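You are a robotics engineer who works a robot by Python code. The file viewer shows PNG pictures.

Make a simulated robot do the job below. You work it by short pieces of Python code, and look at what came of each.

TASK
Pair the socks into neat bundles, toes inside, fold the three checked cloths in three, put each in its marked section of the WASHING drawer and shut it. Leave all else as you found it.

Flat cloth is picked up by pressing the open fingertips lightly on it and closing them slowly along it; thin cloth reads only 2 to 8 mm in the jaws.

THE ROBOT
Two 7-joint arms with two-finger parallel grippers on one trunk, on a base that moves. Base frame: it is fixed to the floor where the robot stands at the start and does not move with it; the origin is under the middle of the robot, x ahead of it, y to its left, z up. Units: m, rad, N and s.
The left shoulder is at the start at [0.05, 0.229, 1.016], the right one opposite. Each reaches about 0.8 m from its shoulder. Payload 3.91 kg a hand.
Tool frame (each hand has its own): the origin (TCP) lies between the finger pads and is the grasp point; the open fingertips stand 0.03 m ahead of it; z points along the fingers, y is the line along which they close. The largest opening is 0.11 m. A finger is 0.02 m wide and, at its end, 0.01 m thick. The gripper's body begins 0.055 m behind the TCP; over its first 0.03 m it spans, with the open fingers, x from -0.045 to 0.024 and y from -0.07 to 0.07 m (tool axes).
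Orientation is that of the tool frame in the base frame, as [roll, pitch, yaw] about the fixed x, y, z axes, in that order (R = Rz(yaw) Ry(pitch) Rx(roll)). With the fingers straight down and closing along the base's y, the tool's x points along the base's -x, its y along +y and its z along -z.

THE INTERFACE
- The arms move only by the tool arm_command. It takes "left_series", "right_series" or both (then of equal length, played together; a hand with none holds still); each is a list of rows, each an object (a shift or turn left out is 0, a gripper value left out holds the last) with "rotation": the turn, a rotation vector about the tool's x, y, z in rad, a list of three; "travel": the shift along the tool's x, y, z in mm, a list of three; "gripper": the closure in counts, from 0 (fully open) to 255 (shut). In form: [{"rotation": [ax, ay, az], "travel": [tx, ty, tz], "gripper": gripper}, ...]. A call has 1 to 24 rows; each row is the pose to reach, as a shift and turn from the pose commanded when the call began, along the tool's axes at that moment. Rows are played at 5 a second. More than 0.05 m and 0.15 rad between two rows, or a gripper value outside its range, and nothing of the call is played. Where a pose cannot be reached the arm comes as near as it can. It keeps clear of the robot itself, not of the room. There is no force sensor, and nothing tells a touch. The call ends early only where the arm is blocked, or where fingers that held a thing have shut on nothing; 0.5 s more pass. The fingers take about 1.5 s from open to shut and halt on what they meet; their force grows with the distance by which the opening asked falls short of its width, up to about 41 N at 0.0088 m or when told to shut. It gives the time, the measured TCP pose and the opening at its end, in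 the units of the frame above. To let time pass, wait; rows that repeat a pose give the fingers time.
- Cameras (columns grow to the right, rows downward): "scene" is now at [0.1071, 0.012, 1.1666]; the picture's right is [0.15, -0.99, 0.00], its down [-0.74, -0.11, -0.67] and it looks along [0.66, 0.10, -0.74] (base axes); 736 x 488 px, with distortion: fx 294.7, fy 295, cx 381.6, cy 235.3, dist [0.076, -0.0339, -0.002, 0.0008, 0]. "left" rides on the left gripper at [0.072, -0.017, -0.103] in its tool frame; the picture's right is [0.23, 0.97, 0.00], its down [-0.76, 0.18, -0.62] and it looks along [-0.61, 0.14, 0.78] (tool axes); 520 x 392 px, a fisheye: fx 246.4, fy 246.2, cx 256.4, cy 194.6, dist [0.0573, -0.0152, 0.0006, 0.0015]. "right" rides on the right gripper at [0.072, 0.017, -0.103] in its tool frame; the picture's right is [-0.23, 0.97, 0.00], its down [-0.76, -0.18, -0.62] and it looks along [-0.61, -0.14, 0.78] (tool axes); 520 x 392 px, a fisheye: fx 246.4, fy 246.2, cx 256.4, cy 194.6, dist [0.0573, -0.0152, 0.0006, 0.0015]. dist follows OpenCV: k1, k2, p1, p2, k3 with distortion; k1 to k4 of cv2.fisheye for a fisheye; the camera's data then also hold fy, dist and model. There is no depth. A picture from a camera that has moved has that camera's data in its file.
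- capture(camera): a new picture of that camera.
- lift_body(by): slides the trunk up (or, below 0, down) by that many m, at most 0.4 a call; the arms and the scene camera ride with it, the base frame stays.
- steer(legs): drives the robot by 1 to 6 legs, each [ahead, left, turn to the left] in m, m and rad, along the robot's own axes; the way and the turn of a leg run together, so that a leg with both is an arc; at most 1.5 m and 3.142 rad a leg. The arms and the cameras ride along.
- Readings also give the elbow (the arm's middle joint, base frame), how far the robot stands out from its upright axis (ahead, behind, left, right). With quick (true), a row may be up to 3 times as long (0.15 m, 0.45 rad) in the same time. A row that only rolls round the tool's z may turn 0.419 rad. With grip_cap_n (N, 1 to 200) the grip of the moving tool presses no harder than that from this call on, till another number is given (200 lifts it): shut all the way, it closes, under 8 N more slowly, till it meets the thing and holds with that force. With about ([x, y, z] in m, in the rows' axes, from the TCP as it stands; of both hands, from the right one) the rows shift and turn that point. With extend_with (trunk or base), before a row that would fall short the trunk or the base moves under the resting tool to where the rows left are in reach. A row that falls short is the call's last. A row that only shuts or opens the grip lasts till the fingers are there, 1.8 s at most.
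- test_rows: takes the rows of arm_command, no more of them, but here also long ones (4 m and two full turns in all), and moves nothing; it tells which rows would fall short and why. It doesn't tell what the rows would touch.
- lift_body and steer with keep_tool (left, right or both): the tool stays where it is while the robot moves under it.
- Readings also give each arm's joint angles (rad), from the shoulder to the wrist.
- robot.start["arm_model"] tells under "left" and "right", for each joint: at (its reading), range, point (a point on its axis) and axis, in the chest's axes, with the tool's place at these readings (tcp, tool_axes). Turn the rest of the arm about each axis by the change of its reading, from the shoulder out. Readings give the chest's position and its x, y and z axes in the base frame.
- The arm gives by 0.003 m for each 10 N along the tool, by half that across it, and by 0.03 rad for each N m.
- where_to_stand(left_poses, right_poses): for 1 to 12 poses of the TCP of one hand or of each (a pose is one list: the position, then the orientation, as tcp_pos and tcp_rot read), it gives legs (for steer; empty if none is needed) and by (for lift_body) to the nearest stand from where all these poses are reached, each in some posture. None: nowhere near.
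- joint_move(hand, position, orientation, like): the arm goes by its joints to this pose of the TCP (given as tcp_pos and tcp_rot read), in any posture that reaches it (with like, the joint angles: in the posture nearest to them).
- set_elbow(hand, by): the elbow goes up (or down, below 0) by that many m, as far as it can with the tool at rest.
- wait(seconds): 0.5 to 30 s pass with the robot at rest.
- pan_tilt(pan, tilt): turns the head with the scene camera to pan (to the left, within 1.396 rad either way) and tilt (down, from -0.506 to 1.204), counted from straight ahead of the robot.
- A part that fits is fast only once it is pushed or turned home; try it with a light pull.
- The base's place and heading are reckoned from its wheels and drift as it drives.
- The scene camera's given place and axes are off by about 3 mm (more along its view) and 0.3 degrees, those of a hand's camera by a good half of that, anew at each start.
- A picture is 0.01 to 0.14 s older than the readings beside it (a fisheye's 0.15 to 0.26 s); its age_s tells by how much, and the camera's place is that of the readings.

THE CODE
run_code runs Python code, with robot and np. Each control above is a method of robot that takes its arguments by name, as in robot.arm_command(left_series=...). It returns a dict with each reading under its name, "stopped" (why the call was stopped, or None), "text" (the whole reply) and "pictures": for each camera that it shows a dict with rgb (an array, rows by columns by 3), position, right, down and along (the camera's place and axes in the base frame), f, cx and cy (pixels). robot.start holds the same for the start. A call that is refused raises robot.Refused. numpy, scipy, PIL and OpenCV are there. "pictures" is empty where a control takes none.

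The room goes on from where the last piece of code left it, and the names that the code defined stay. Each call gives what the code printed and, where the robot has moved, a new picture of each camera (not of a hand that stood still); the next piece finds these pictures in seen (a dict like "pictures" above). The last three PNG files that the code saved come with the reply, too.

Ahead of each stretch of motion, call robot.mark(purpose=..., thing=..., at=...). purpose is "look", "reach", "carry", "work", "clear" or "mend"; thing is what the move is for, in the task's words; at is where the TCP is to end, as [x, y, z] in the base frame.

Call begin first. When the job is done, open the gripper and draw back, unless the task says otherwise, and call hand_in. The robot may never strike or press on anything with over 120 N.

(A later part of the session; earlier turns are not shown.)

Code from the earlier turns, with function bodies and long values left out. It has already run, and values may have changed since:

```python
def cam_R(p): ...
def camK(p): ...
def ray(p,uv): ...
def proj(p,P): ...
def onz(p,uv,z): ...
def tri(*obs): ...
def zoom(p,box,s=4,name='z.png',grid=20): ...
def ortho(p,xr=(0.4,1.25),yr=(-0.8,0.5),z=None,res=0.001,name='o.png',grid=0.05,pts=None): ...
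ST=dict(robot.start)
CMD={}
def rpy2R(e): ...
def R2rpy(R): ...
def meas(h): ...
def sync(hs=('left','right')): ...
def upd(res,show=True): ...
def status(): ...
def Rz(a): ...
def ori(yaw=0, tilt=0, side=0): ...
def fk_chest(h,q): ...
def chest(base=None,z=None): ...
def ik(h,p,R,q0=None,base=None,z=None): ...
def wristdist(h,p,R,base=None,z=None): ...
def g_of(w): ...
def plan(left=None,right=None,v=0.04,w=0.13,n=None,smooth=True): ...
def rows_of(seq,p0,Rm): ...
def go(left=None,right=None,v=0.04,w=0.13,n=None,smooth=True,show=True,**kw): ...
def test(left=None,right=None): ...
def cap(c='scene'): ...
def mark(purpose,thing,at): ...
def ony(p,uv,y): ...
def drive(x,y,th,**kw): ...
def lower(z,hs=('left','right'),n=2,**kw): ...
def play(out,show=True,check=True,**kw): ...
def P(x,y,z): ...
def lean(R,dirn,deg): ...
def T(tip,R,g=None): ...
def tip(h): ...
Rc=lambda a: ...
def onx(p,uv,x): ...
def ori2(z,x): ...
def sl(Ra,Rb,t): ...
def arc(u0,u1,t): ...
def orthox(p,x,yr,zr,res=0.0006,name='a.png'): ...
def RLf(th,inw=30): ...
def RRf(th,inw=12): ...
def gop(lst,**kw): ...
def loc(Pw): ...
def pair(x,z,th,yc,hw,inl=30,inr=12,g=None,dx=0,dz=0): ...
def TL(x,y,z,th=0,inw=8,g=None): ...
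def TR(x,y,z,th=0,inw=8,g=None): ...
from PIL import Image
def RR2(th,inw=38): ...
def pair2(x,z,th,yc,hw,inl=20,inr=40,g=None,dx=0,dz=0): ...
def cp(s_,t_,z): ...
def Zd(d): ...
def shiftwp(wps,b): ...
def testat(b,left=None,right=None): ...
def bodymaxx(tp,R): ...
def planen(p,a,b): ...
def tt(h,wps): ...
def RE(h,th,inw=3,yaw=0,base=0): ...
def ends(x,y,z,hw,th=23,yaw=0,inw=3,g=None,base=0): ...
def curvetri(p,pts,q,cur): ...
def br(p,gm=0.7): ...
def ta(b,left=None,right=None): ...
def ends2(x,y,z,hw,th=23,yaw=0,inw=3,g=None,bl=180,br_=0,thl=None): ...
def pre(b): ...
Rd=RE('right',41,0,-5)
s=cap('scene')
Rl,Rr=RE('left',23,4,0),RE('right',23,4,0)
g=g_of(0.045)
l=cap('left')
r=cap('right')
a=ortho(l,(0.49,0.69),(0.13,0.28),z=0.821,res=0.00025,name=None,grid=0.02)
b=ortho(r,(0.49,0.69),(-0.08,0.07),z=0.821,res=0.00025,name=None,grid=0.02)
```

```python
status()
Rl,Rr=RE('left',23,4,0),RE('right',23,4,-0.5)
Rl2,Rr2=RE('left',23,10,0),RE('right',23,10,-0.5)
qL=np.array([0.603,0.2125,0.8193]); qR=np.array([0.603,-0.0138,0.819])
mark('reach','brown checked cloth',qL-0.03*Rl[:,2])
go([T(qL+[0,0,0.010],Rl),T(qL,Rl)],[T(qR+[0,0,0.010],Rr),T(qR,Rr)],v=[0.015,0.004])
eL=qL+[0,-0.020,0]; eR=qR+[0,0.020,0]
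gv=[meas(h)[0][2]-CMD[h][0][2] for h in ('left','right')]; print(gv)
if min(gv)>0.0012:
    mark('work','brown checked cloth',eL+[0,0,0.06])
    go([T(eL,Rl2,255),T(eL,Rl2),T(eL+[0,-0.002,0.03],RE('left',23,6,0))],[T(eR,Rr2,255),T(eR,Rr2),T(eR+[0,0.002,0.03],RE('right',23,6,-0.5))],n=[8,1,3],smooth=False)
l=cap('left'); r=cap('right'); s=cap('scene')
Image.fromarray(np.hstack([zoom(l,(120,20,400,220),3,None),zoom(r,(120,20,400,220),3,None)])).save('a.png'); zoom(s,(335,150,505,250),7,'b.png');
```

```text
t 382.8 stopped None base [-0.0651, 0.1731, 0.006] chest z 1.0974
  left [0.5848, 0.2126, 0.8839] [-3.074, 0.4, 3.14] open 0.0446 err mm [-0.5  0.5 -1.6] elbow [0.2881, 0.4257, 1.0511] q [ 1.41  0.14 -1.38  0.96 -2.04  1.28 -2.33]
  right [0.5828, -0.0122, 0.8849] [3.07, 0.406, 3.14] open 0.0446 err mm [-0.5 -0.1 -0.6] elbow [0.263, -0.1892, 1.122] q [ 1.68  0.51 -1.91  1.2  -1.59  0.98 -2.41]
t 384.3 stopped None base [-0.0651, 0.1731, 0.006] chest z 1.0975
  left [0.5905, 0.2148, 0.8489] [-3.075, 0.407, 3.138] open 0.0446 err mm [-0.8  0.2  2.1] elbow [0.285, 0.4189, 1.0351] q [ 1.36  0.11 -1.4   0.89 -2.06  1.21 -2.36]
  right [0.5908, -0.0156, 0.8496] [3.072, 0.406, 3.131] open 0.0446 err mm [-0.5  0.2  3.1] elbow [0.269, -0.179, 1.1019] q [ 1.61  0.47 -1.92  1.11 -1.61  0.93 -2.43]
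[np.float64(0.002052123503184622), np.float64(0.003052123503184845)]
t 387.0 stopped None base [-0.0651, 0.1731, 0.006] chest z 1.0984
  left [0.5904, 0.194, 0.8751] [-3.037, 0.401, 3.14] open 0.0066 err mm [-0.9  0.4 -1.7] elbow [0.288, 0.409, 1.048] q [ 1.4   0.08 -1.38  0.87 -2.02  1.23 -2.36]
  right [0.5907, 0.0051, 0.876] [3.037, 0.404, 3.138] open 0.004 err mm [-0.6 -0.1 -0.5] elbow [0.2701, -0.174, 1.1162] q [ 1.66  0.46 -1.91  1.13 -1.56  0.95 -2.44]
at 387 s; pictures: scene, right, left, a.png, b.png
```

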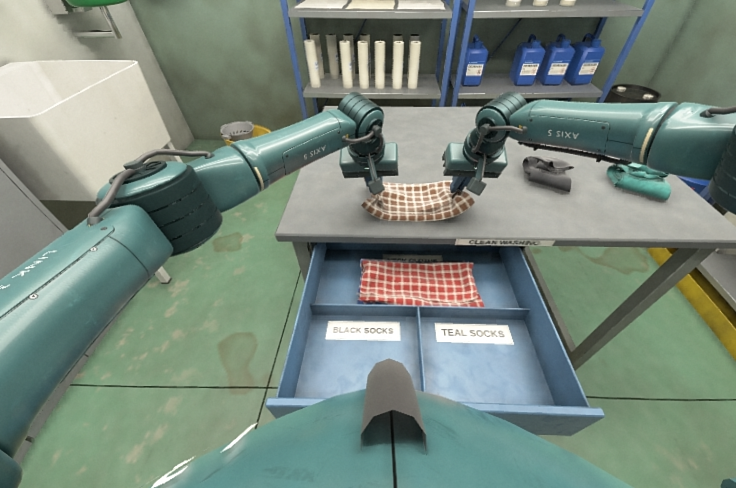

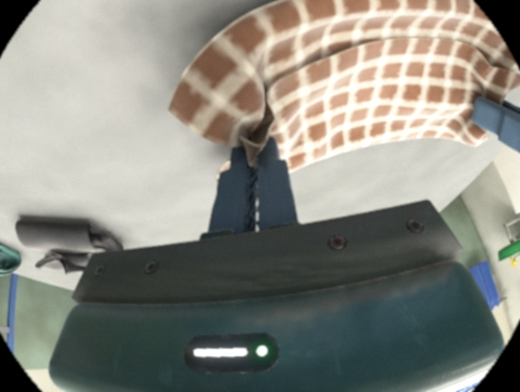

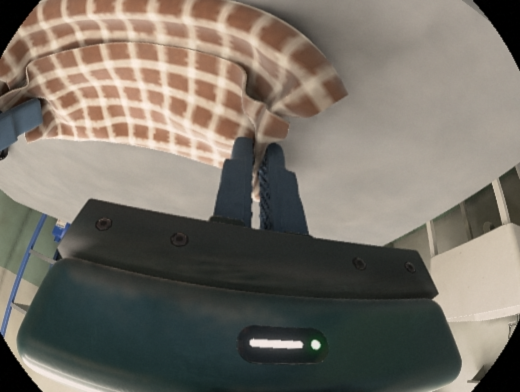

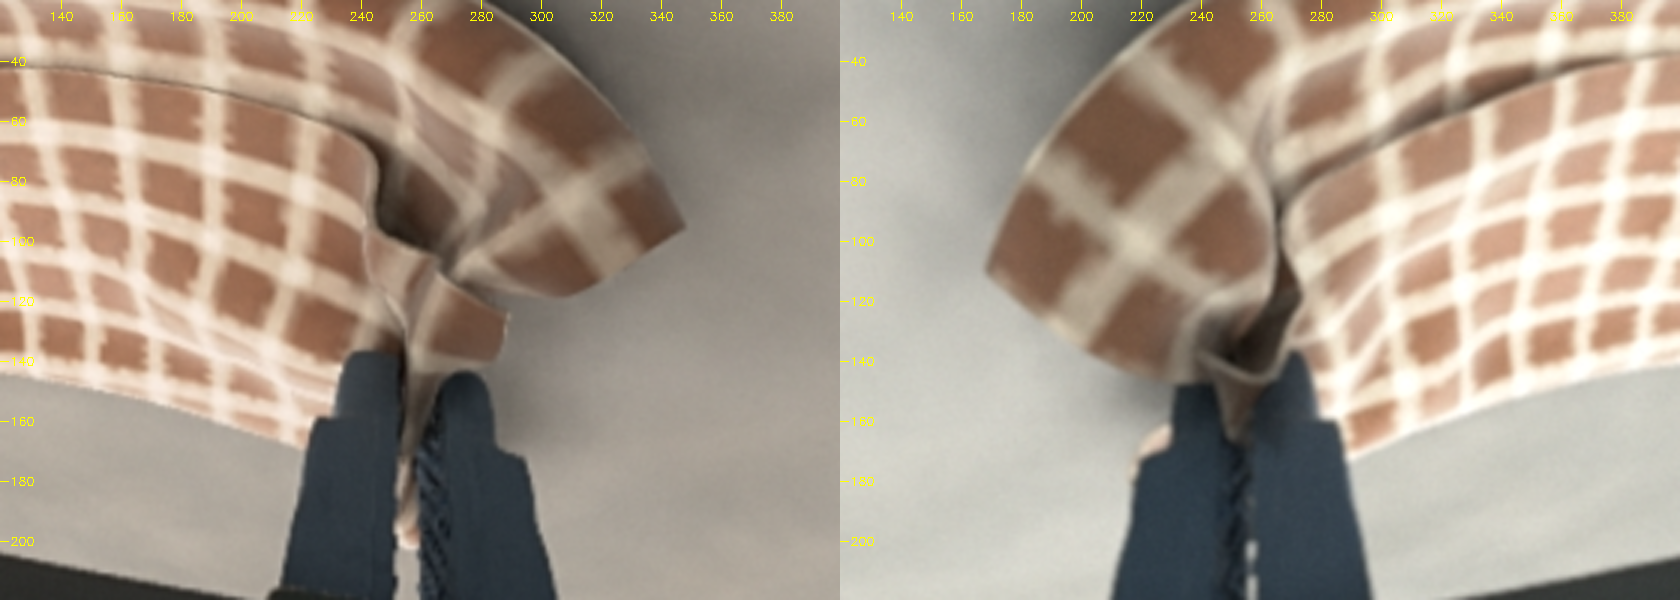

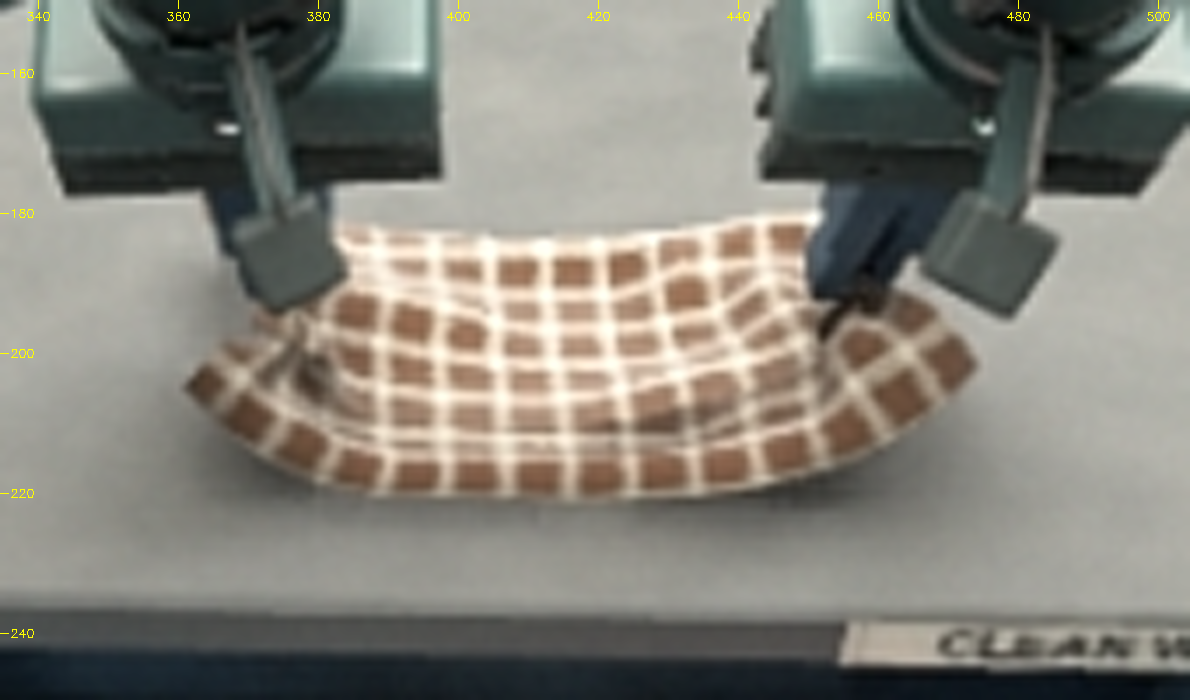

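```python
print(tip('left'),tip('right'))
lst=[ends(0.585,0.098,0.885,0.089,23,0,5),ends(0.53,0.098,0.90,0.089,22,0,4)]
mark('carry','brown checked cloth',lst[-1][0][0])
gop(lst,v=0.022)
l=cap('left'); r=cap('right'); s=cap('scene')
zoom(l,(0,0,380,220),3,'a.png'); zoom(r,(130,0,520,220),3,'b.png'); zoom(s,(335,150,525,260),6,'c.png');
```

```text
[0.603  0.1905 0.8493] [0.603  0.0082 0.849 ]
t 388.7 stopped None base [-0.0651, 0.1731, 0.006] chest z 1.0955
  left [0.5187, 0.1895, 0.9263] [-3.07, 0.384, -3.136] open 0.0066 err mm [-0.1  0.4 -1.4] elbow [0.286, 0.4528, 1.063] q [ 1.45  0.22 -1.36  1.32 -2.03  1.46 -2.09]
  right [0.5185, 0.0072, 0.927] [3.067, 0.384, 3.14] open 0.004 err mm [-0.3  0.3 -0.7] elbow [0.2411, -0.218, 1.1599] q [ 1.84  0.61 -1.95  1.54 -1.61  1.07 -2.2 ]
at 389 s; pictures: scene, right, left, a.png, b.png, c.png
```

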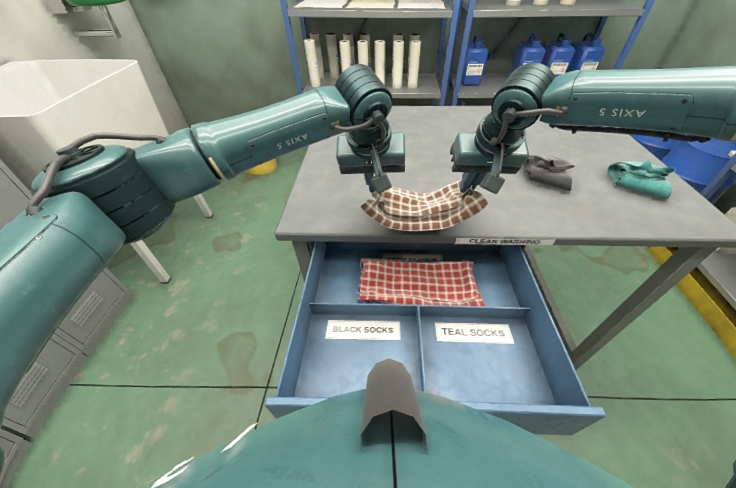

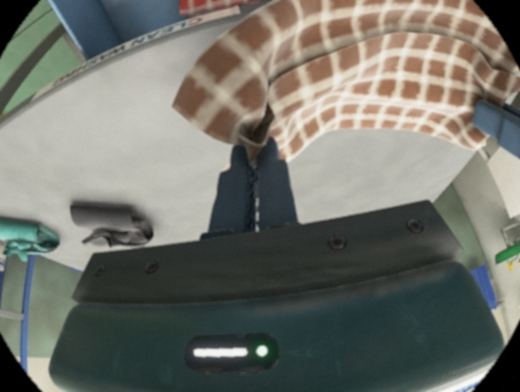

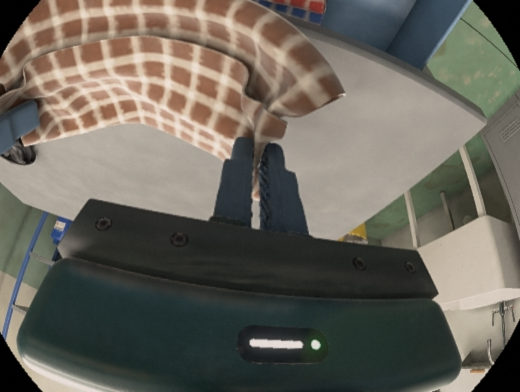

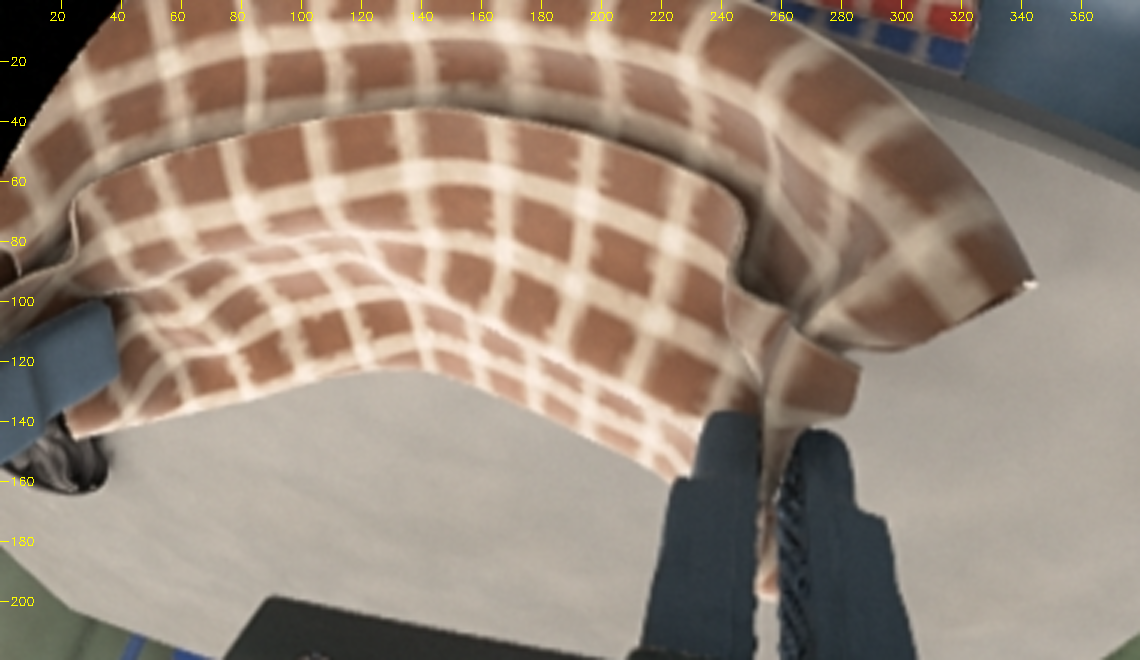

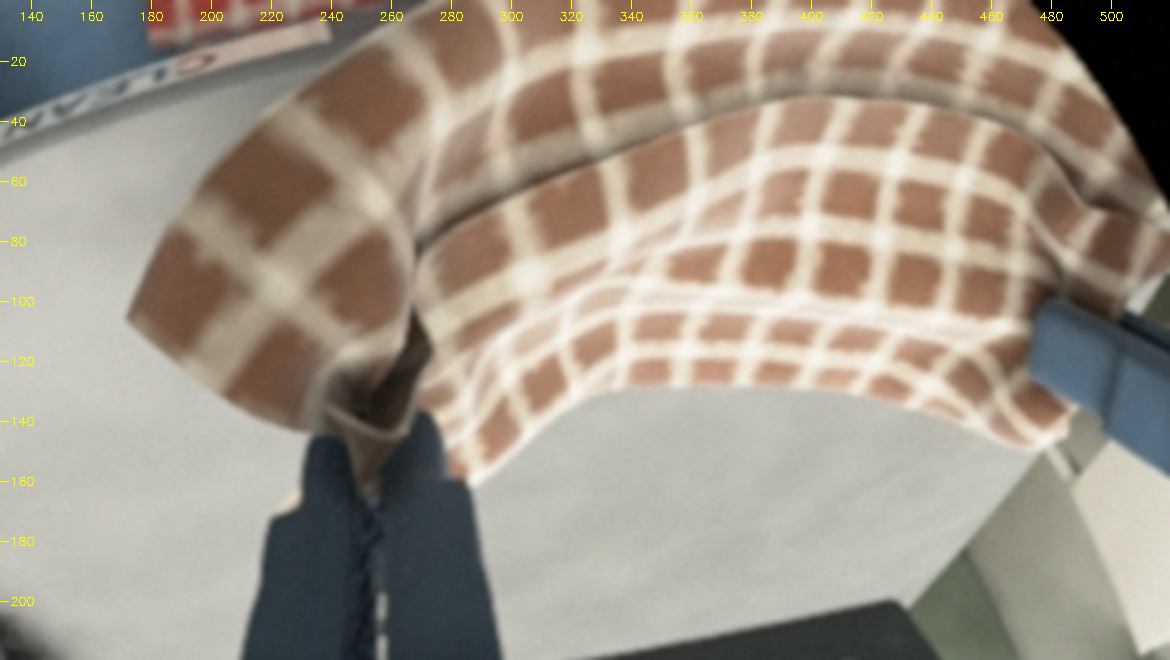

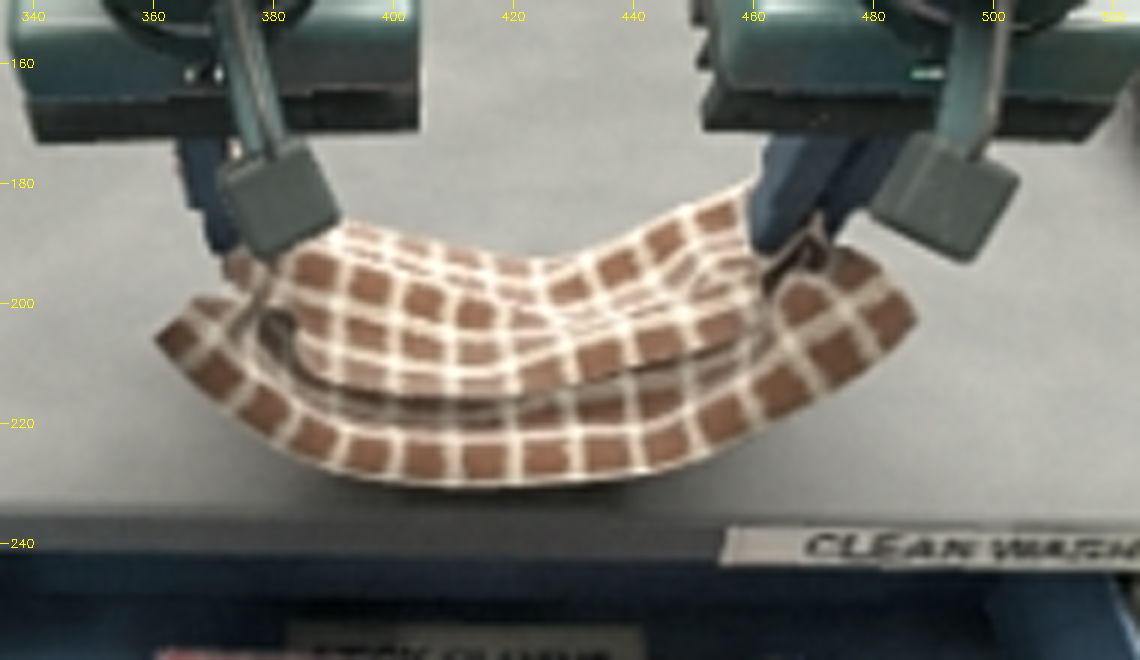

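```python
lst=[ends(0.455,0.099,0.895,0.093,22,-0.5,4),ends(0.417,0.10,0.85,0.094,22,-0.7,3)]
mark('carry','brown checked cloth',lst[-1][0][0])
gop(lst,v=0.022)
l=cap('left'); r=cap('right'); s=cap('scene')
zoom(l,(0,0,380,220),3,'a.png'); zoom(r,(130,0,520,220),3,'b.png'); zoom(s,(335,200,545,320),6,'c.png');
```

```text
t 390.6 stopped None base [-0.0651, 0.1731, 0.006] chest z 1.0958
  left [0.4065, 0.1953, 0.8765] [-3.089, 0.382, 3.128] open 0.0066 err mm [-0.4 -0.4 -1.3] elbow [0.2689, 0.498, 1.0272] q [ 1.33  0.38 -1.44  1.82 -2.14  1.55 -1.77]
  right [0.4047, 0.0046, 0.8772] [3.084, 0.38, 3.131] open 0.004 err mm [ 0.1  0.  -0.6] elbow [0.2101, -0.261, 1.152] q [ 1.86  0.78 -2.06  2.03 -1.89  1.06 -1.79]
at 391 s; pictures: scene, right, left, a.png, b.png, c.png
```

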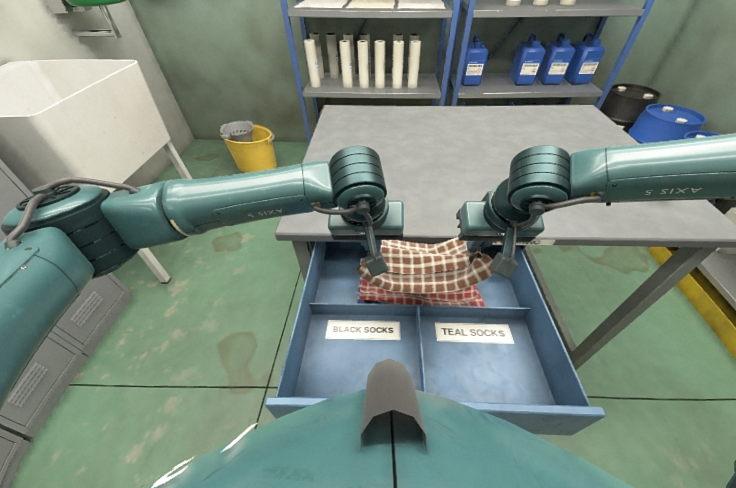

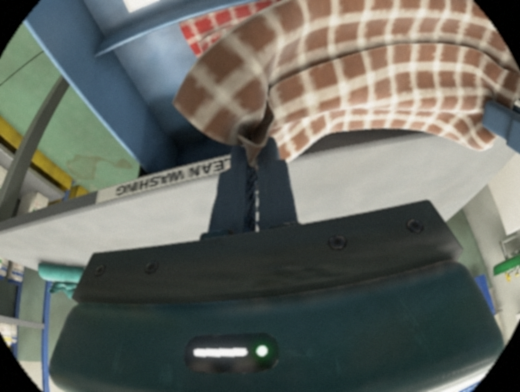

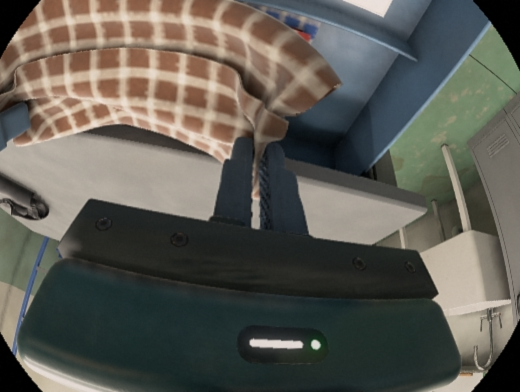

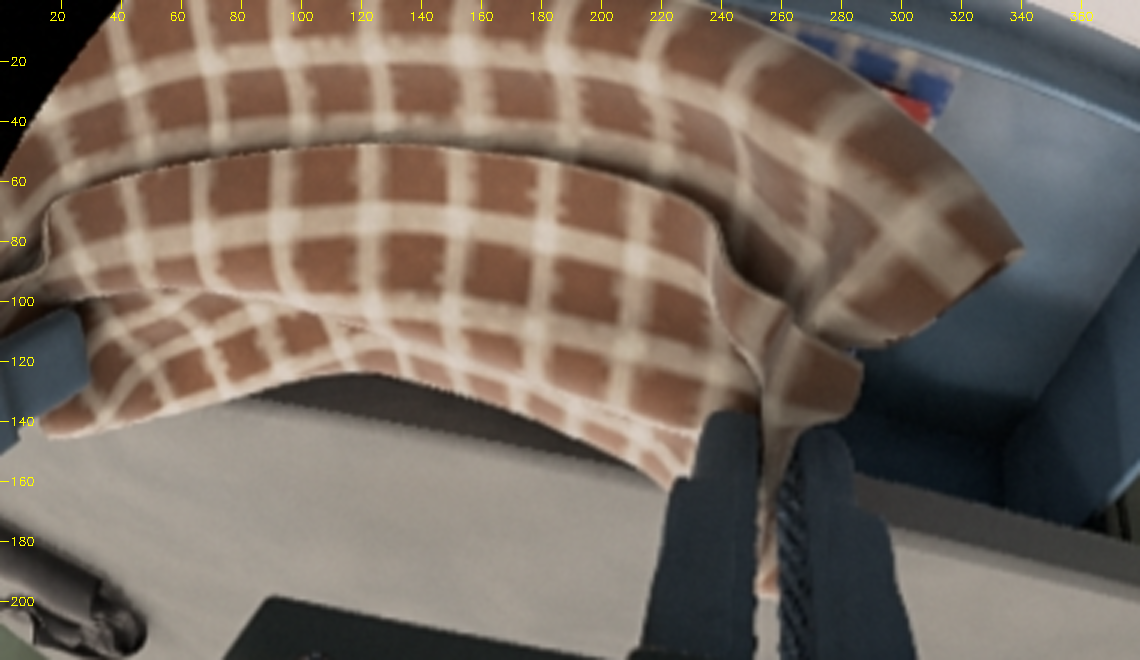

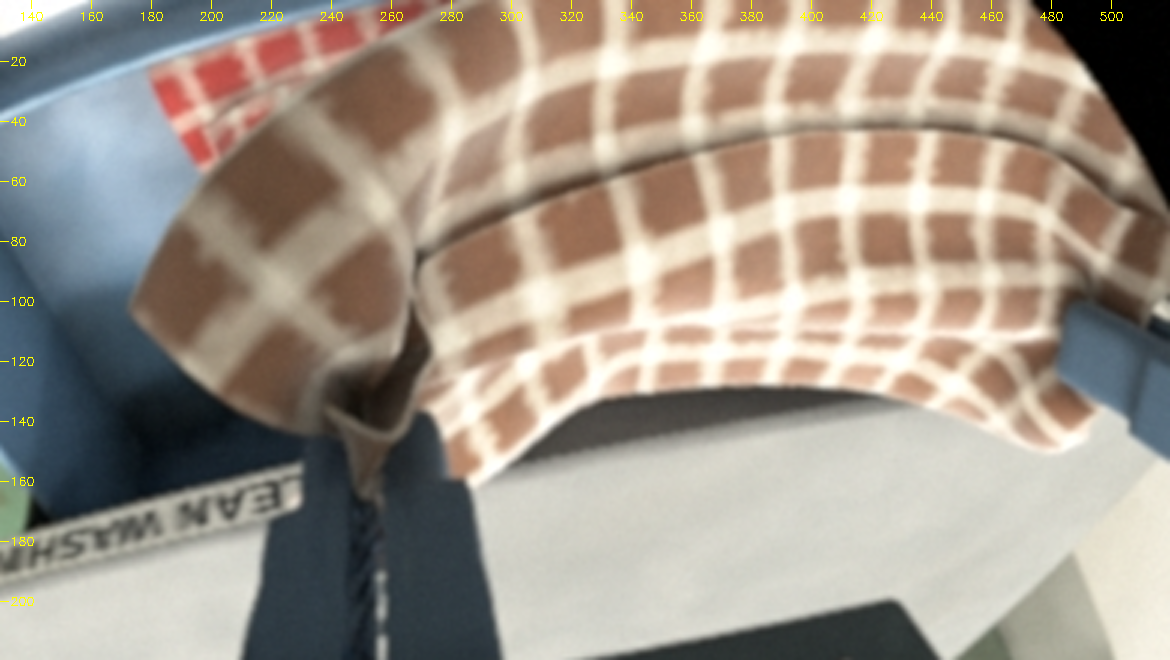

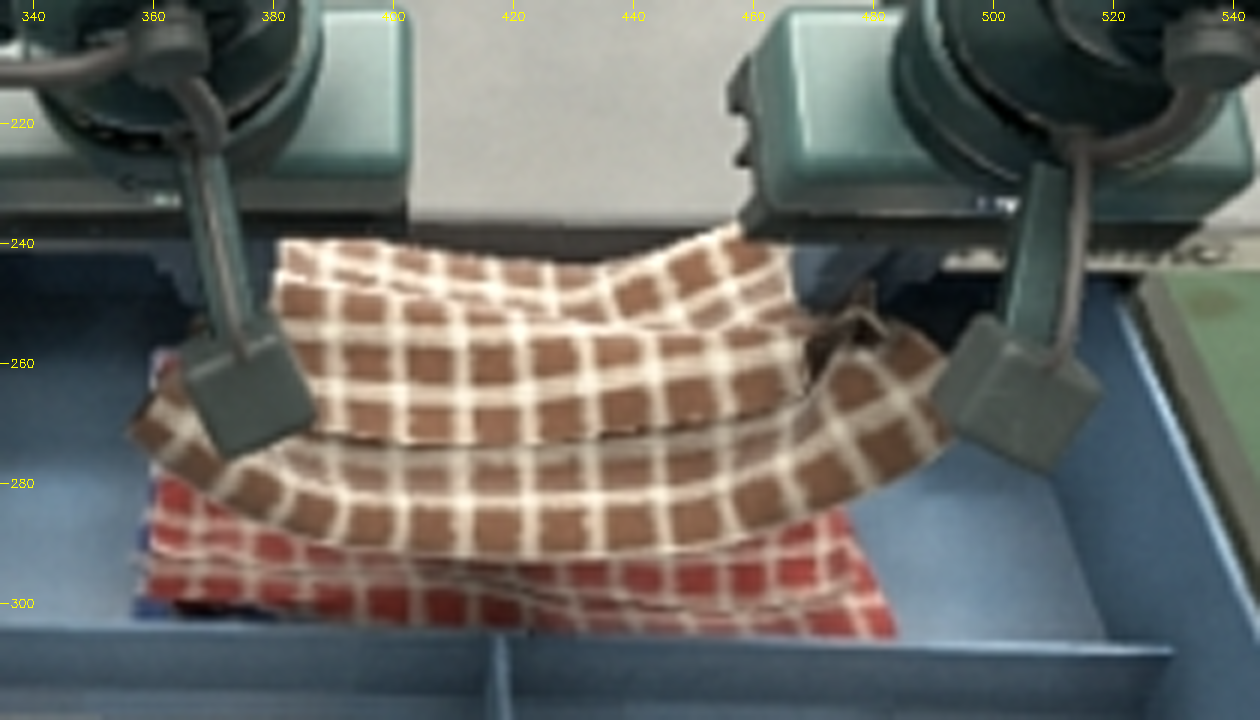

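```python
print('far mid',tri((l,(120,124)),(s,(433,244))),tri((r,(345,131)),(s,(436,243.5))))
curvetri(l,[(150,128),(190,145)],s,[(382,239.5),(400,240.5),(420,243.5),(433,244),(445,240),(458,236.5)])
curvetri(r,[(240,33),(265,7)],s,[(440,292),(455,290),(470,286),(485,279),(494,272)])
curvetri(l,[(250,8),(290,32)],s,[(356,271),(372,282),(390,289.5),(410,292),(430,292.5)])
curvetri(l,[(120,47)],s,[(390,272),(410,274),(430,273.5),(445,271)])
print('corner L',tri((l,(341,83)),(s,(356,271))))
print('far corners',tri((l,(16,143)),(r,(285,161))), tri((r,(482,150)),(l,(255,198))))
```

```text
far mid (array([0.4676, 0.0672, 0.8035]), [0.0016, 0.0016]) (array([0.4361, 0.0703, 0.8339]), [0.0045, 0.0045])
(150, 128) (array([0.5026, 0.0787, 0.77  ]), [0.0, 0.0])
(190, 145) (array([0.4872, 0.134 , 0.7955]), [0.0, 0.0])
(240, 33) (array([0.3395, 0.0153, 0.8479]), [0.0, 0.0])
(265, 7) (array([0.3262, 0.0254, 0.8629]), [0.0, 0.0])
(250, 8) (array([0.3331, 0.1762, 0.8469]), [0.0001, 0.0001])
(290, 32) (array([0.3358, 0.1926, 0.8555]), [0.0001, 0.0001])
(120, 47) (array([0.3623, 0.113 , 0.8408]), [0.0, 0.0])
corner L (array([0.346 , 0.2156, 0.8665]), [0.0017, 0.0017])
far corners (array([0.4142, 0.0225, 0.8687]), [0.0072, 0.0072]) (array([0.4564, 0.2014, 0.8575]), [0.0011, 0.0011])
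at 391 s; pictures: none, as the robot has not moved
```

```python
lst=[ends(0.420,0.10,0.815,0.092,24,-0.7),ends(0.427,0.10,0.787,0.092,25,-0.7),ends(0.457,0.10,0.779,0.092,26,-0.7),ends(0.454,0.10,0.757,0.091,25,-0.7),ends(0.449,0.10,0.738,0.093,23,-0.7)]
mark('carry','brown checked cloth',lst[-1][0][0])
gop(lst,v=0.014)
l=cap('left'); r=cap('right'); s=cap('scene')
zoom(br(l),(0,0,380,200),3,'a.png'); zoom(br(r),(130,0,520,200),3,'b.png'); zoom(br(s),(335,230,525,330),6,'c.png');
```

```text
t 394.0 stopped None base [-0.0651, 0.1731, 0.006] chest z 1.0951
  left [0.4381, 0.195, 0.7643] [-3.087, 0.398, 3.129] open 0.0066 err mm [-0.4  0.3 -1.3] elbow [0.2578, 0.4839, 0.9809] q [ 1.18  0.33 -1.57  1.58 -2.32  1.29 -1.82]
  right [0.4359, 0.0057, 0.7649] [3.091, 0.407, 3.129] open 0.004 err mm [-0.2  0.1 -0.7] elbow [0.24, -0.2309, 1.094] q [ 1.61  0.66 -2.14  1.8  -2.14  0.88 -1.71]
at 394 s; pictures: scene, right, left, a.png, b.png, c.png
```

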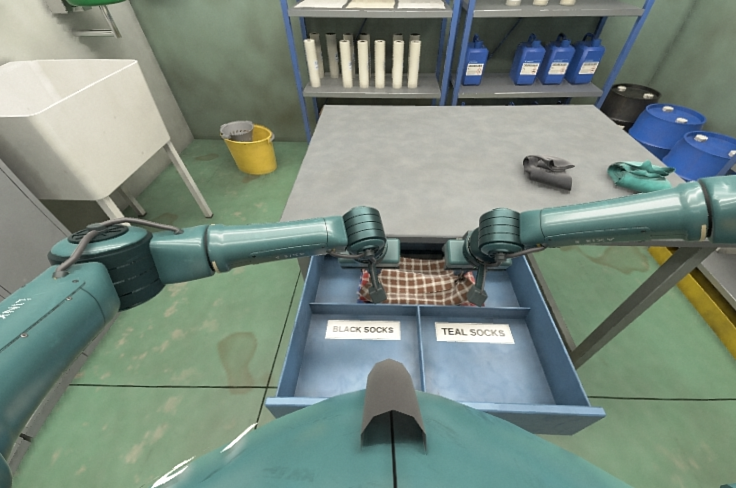

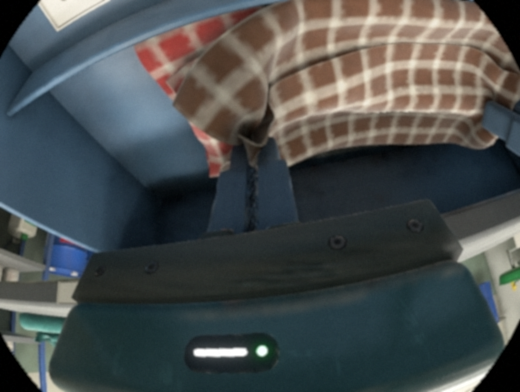

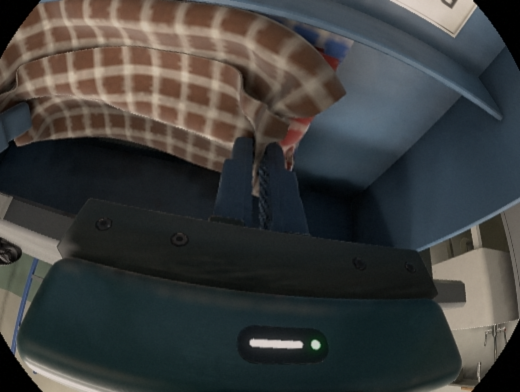

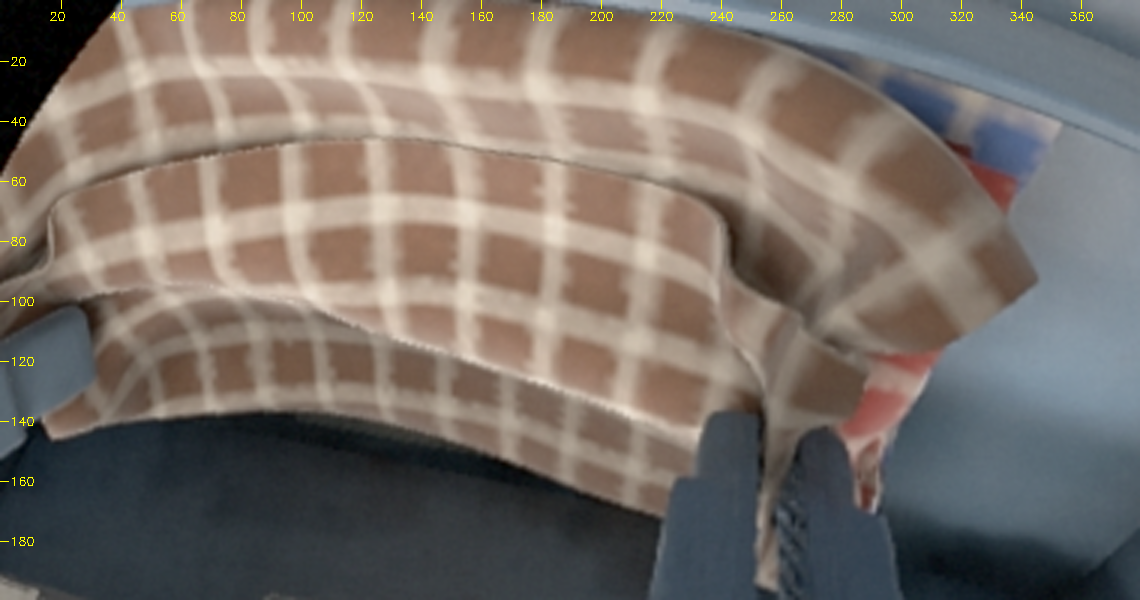

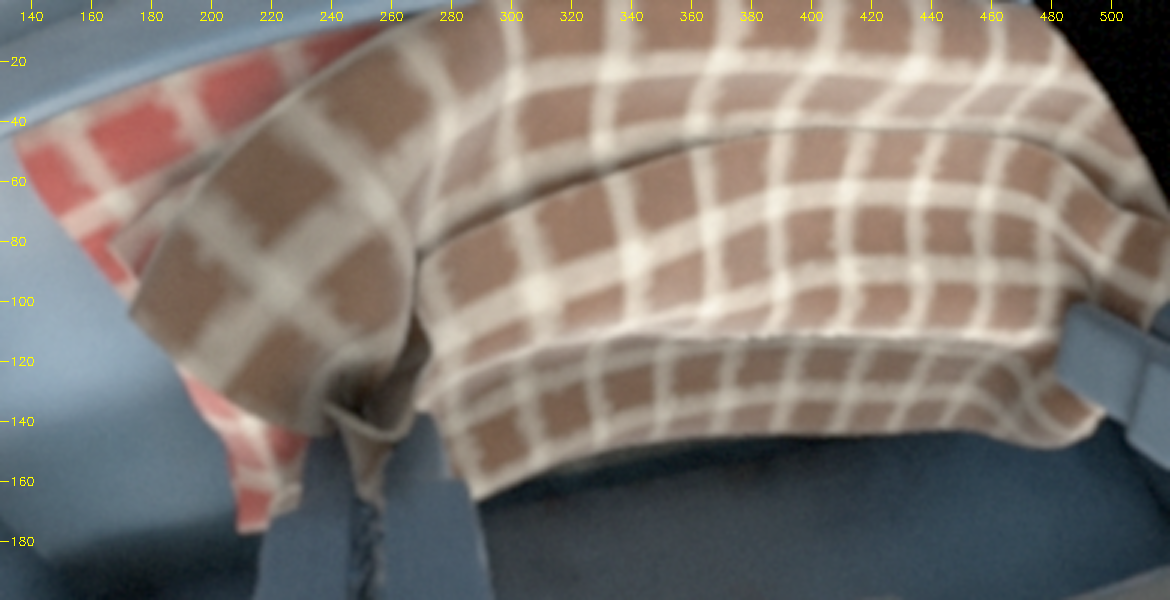

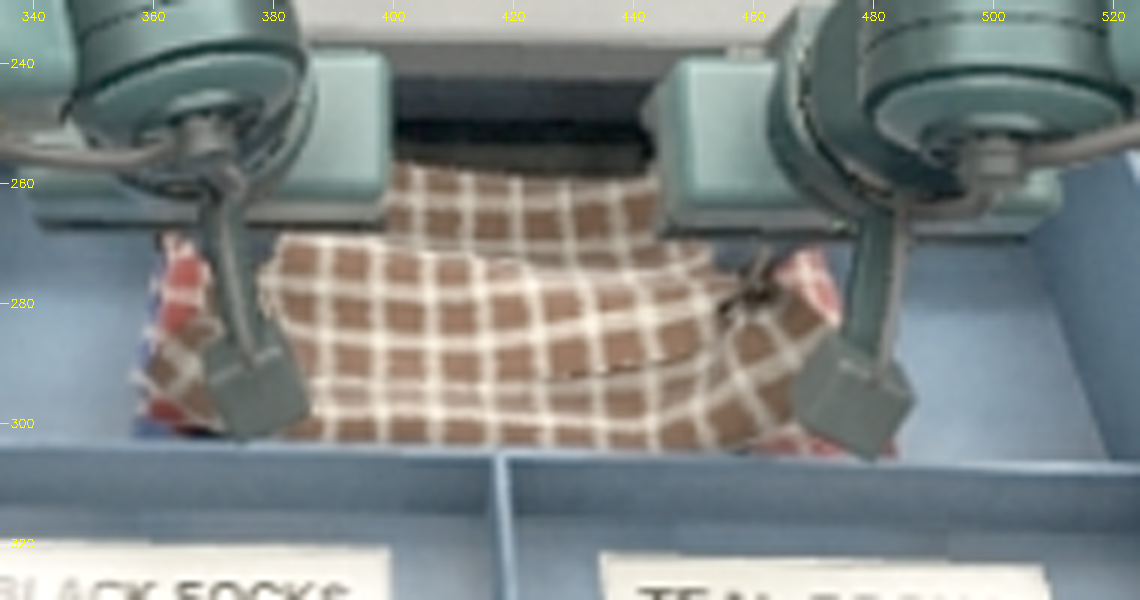

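```python
lst=[ends(0.450,0.10,0.735,0.114,21,-0.7,g=g_of(0.045)),ends(0.450,0.10,0.731,0.141,20,-0.7,inw=0,g=g_of(0.026)),ends(0.438,0.10,0.785,0.139,18,-0.7,inw=0,g=g_of(0.035)),ends(0.40,0.10,0.87,0.14,10,-1,g=g_of(0.045))]
mark('clear','brown checked cloth',lst[-1][0][0])
gop(lst,v=[0.015,0.012,0.03,0.04],n=[4,0,0,0])
l=cap('left'); r=cap('right'); s=cap('scene')
zoom(br(l),(0,0,380,200),3,'a.png'); zoom(br(r),(130,0,520,200),3,'b.png'); zoom(br(s),(335,230,525,330),6,'c.png');
```

```text
t 396.9 stopped None base [-0.0651, 0.1731, 0.006] chest z 1.0971
  left [0.3966, 0.2422, 0.8986] [-3.087, 0.177, 3.123] open 0.0449 err mm [-0.7  0.6 -0.9] elbow [0.259, 0.532, 1.044] q [ 1.37  0.49 -1.36  1.8  -1.87  1.61 -1.9 ]
  right [0.3923, -0.042, 0.8987] [3.088, 0.175, 3.124] open 0.0446 err mm [-0.  -0.5 -0.8] elbow [0.184, -0.284, 1.162] q [ 1.93  0.89 -2.05  1.95 -1.56  1.17 -2.09]
at 397 s; pictures: scene, right, left, a.png, b.png, c.png
```

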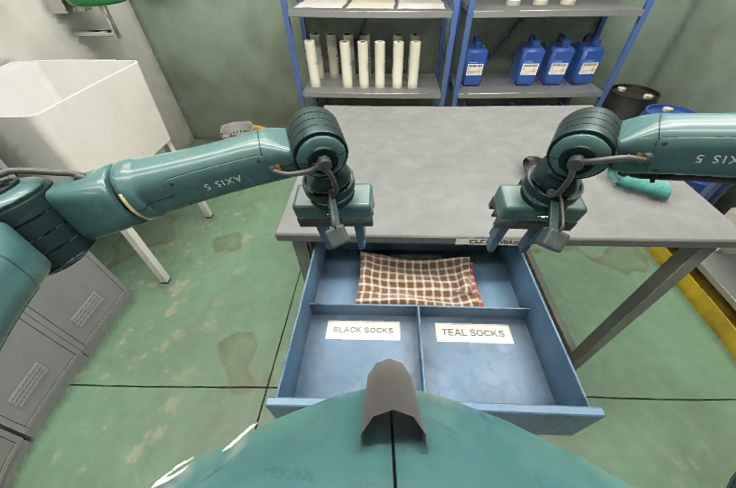

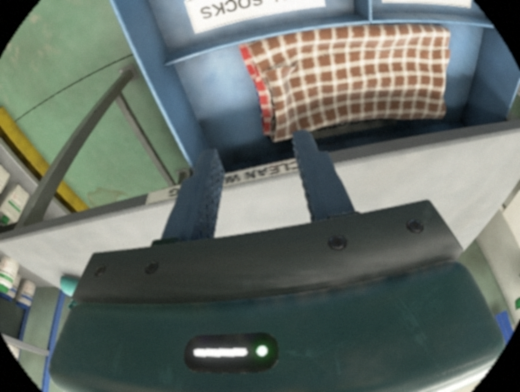

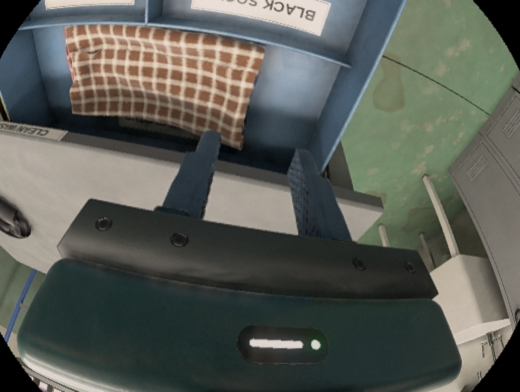

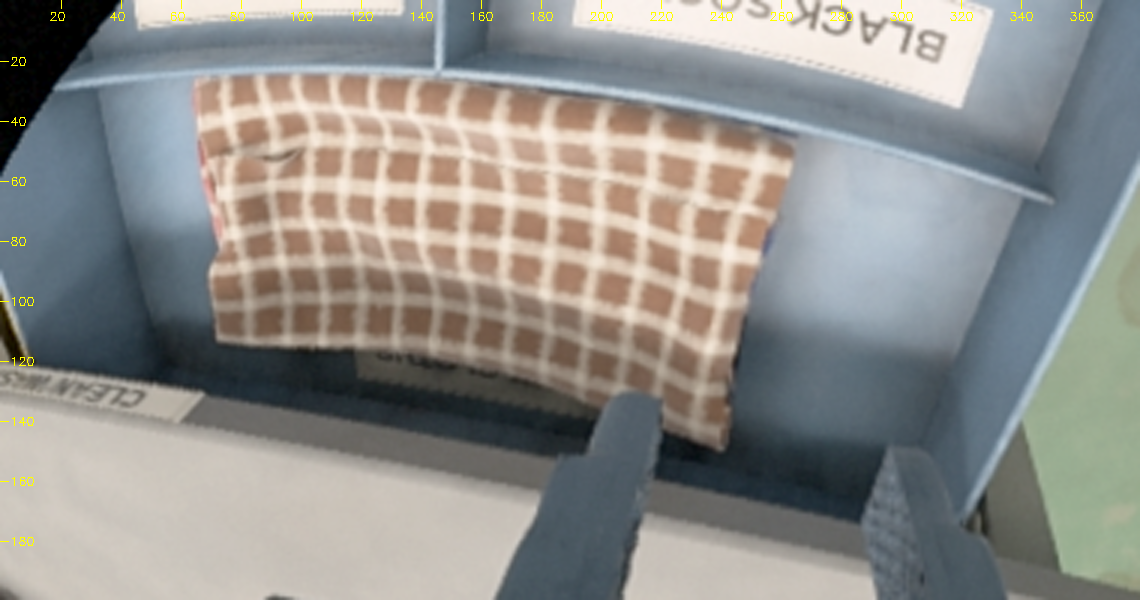

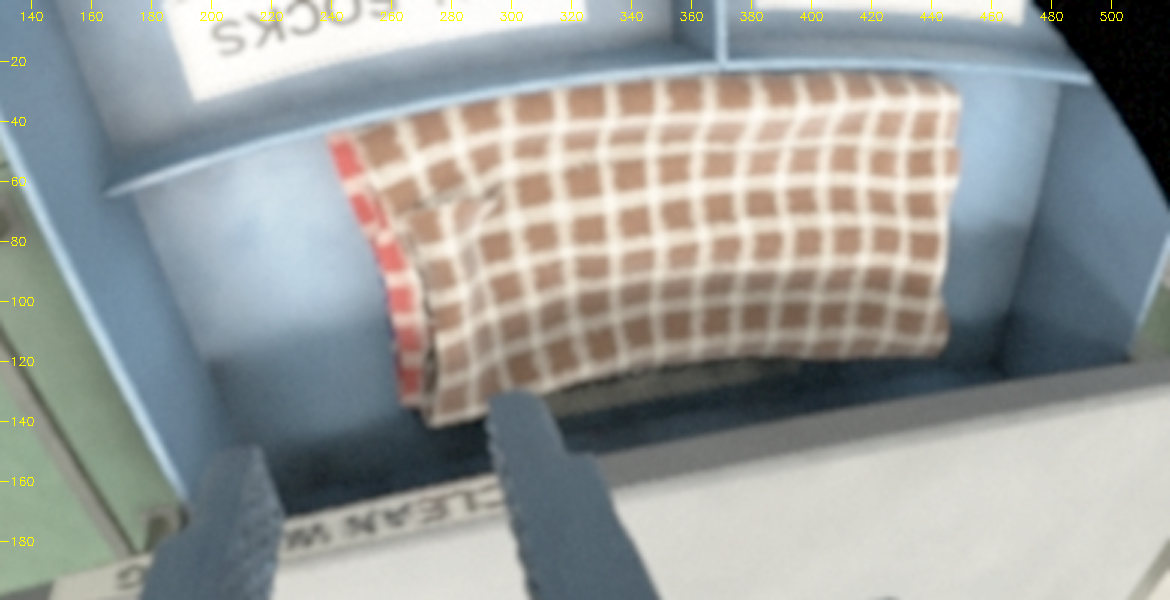

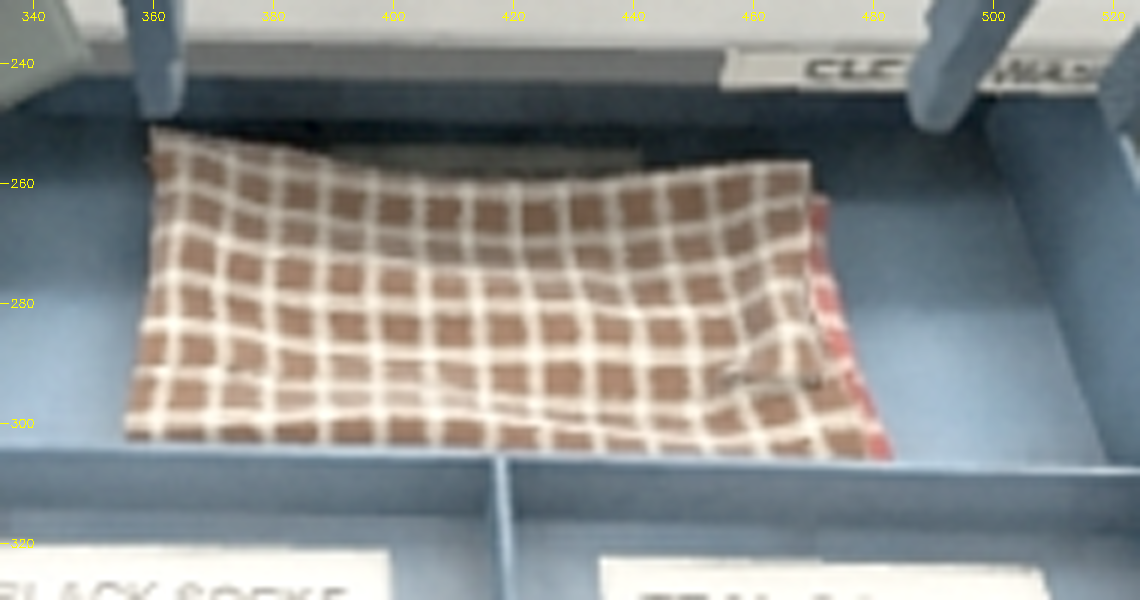

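```python
for nm,o in (('far left',((l,(241,149)),(r,(444,117)),(s,(360,251)))),('far right',((l,(72,113)),(r,(273,141)),(s,(469,256.5)))),('near left',((l,(264,47)),(r,(449,30)))),('near right',((l,(66,27)),(r,(247,44))))):
    print(nm,tri(*o))
ortho(br(r),(0.33,0.54),(-0.07,0.27),z=0.73,res=0.0003,name='a.png',grid=0.02)
ortho(s,(0.55,0.85),(-0.58,-0.13),z=0.835,res=0.0005,name='o.png',grid=0.02)
print('front panel', onz(s,(440,406),0.79).round(4), onz(s,(560,408),0.79).round(4), onz(s,(603,411),0.79).round(4))
```

```text
far left (array([0.5033, 0.2271, 0.7399]), [0.0029, 0.0011, 0.0038])
far right (array([ 0.4942, -0.0272,  0.7324]), [0.0004, 0.0033, 0.0034])
near left (array([0.3786, 0.2296, 0.7149]), [0.0023, 0.0023])
near right (array([ 0.372 , -0.029 ,  0.7078]), [0.0018, 0.0018])
front panel [[0.1734 0.0926 0.79  ]] [[ 0.1741 -0.0708  0.79  ]] [[ 0.1716 -0.1269  0.79  ]]
at 397 s; pictures: a.png, o.png
```

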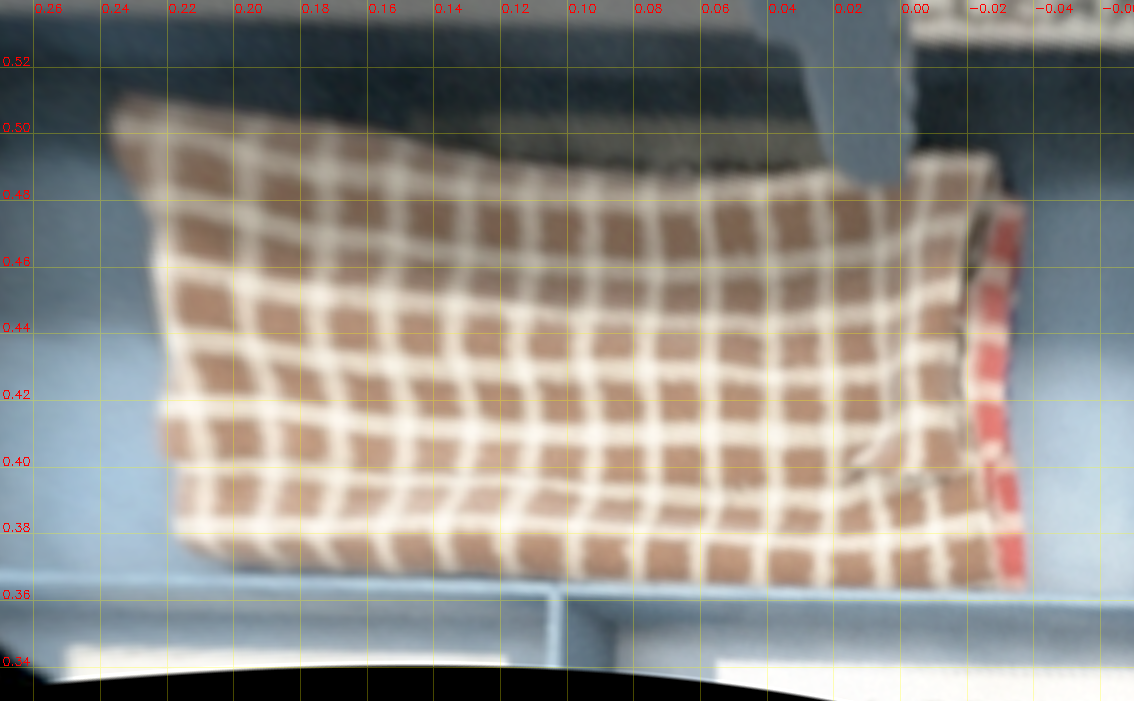

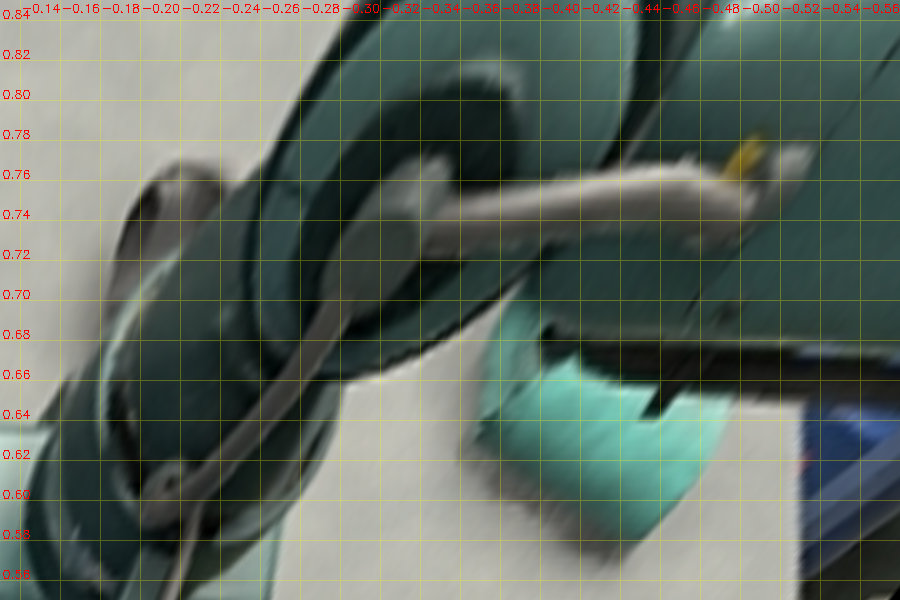

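```python
mark('reach','black socks',(0.60,-0.26,0.99))
res=upd(robot.lift_body(by=0.09),False); sync()
def legs_to(targets):
    bx,by,bt=ST['robot x, y, heading']; L=[]
    for x,y,th in targets:
        d=th-bt; v=Rz(-bt-d/2)[:2,:2]@np.array([x-bx,y-by]); k=1 if abs(d)<1e-4 else (d/2)/np.sin(d/2)
        L.append([float(v[0]*k),float(v[1]*k),float(d)]); bx,by,bt=x,y,th
    return L
res=upd(robot.steer(legs=legs_to([(-0.062,-0.405,0.006),(0.15,-0.41,np.radians(10))])),False); sync(); status()
s=cap('scene'); l=cap('left'); r=cap('right')
ortho(s,(0.55,0.85),(-0.58,-0.13),z=0.835,res=0.0005,name='o.png',grid=0.02);
```

```text
t 405.8 stopped None base [0.1498, -0.4047, 0.184] chest z 1.1873
  left [0.5928, -0.2571, 0.9877] [-3.087, 0.176, -2.986] open 0.0449 err mm [0. 0. 0.] elbow [0.406, 0.0039, 1.1331] q [ 1.36  0.49 -1.36  1.8  -1.88  1.61 -1.9 ]
  right [0.6374, -0.537, 0.9884] [3.087, 0.175, -2.985] open 0.0446 err mm [0. 0. 0.] elbow [0.476, -0.8119, 1.252] q [ 1.93  0.88 -2.06  1.95 -1.56  1.17 -2.09]
at 406 s; pictures: scene, right, left, o.png
```

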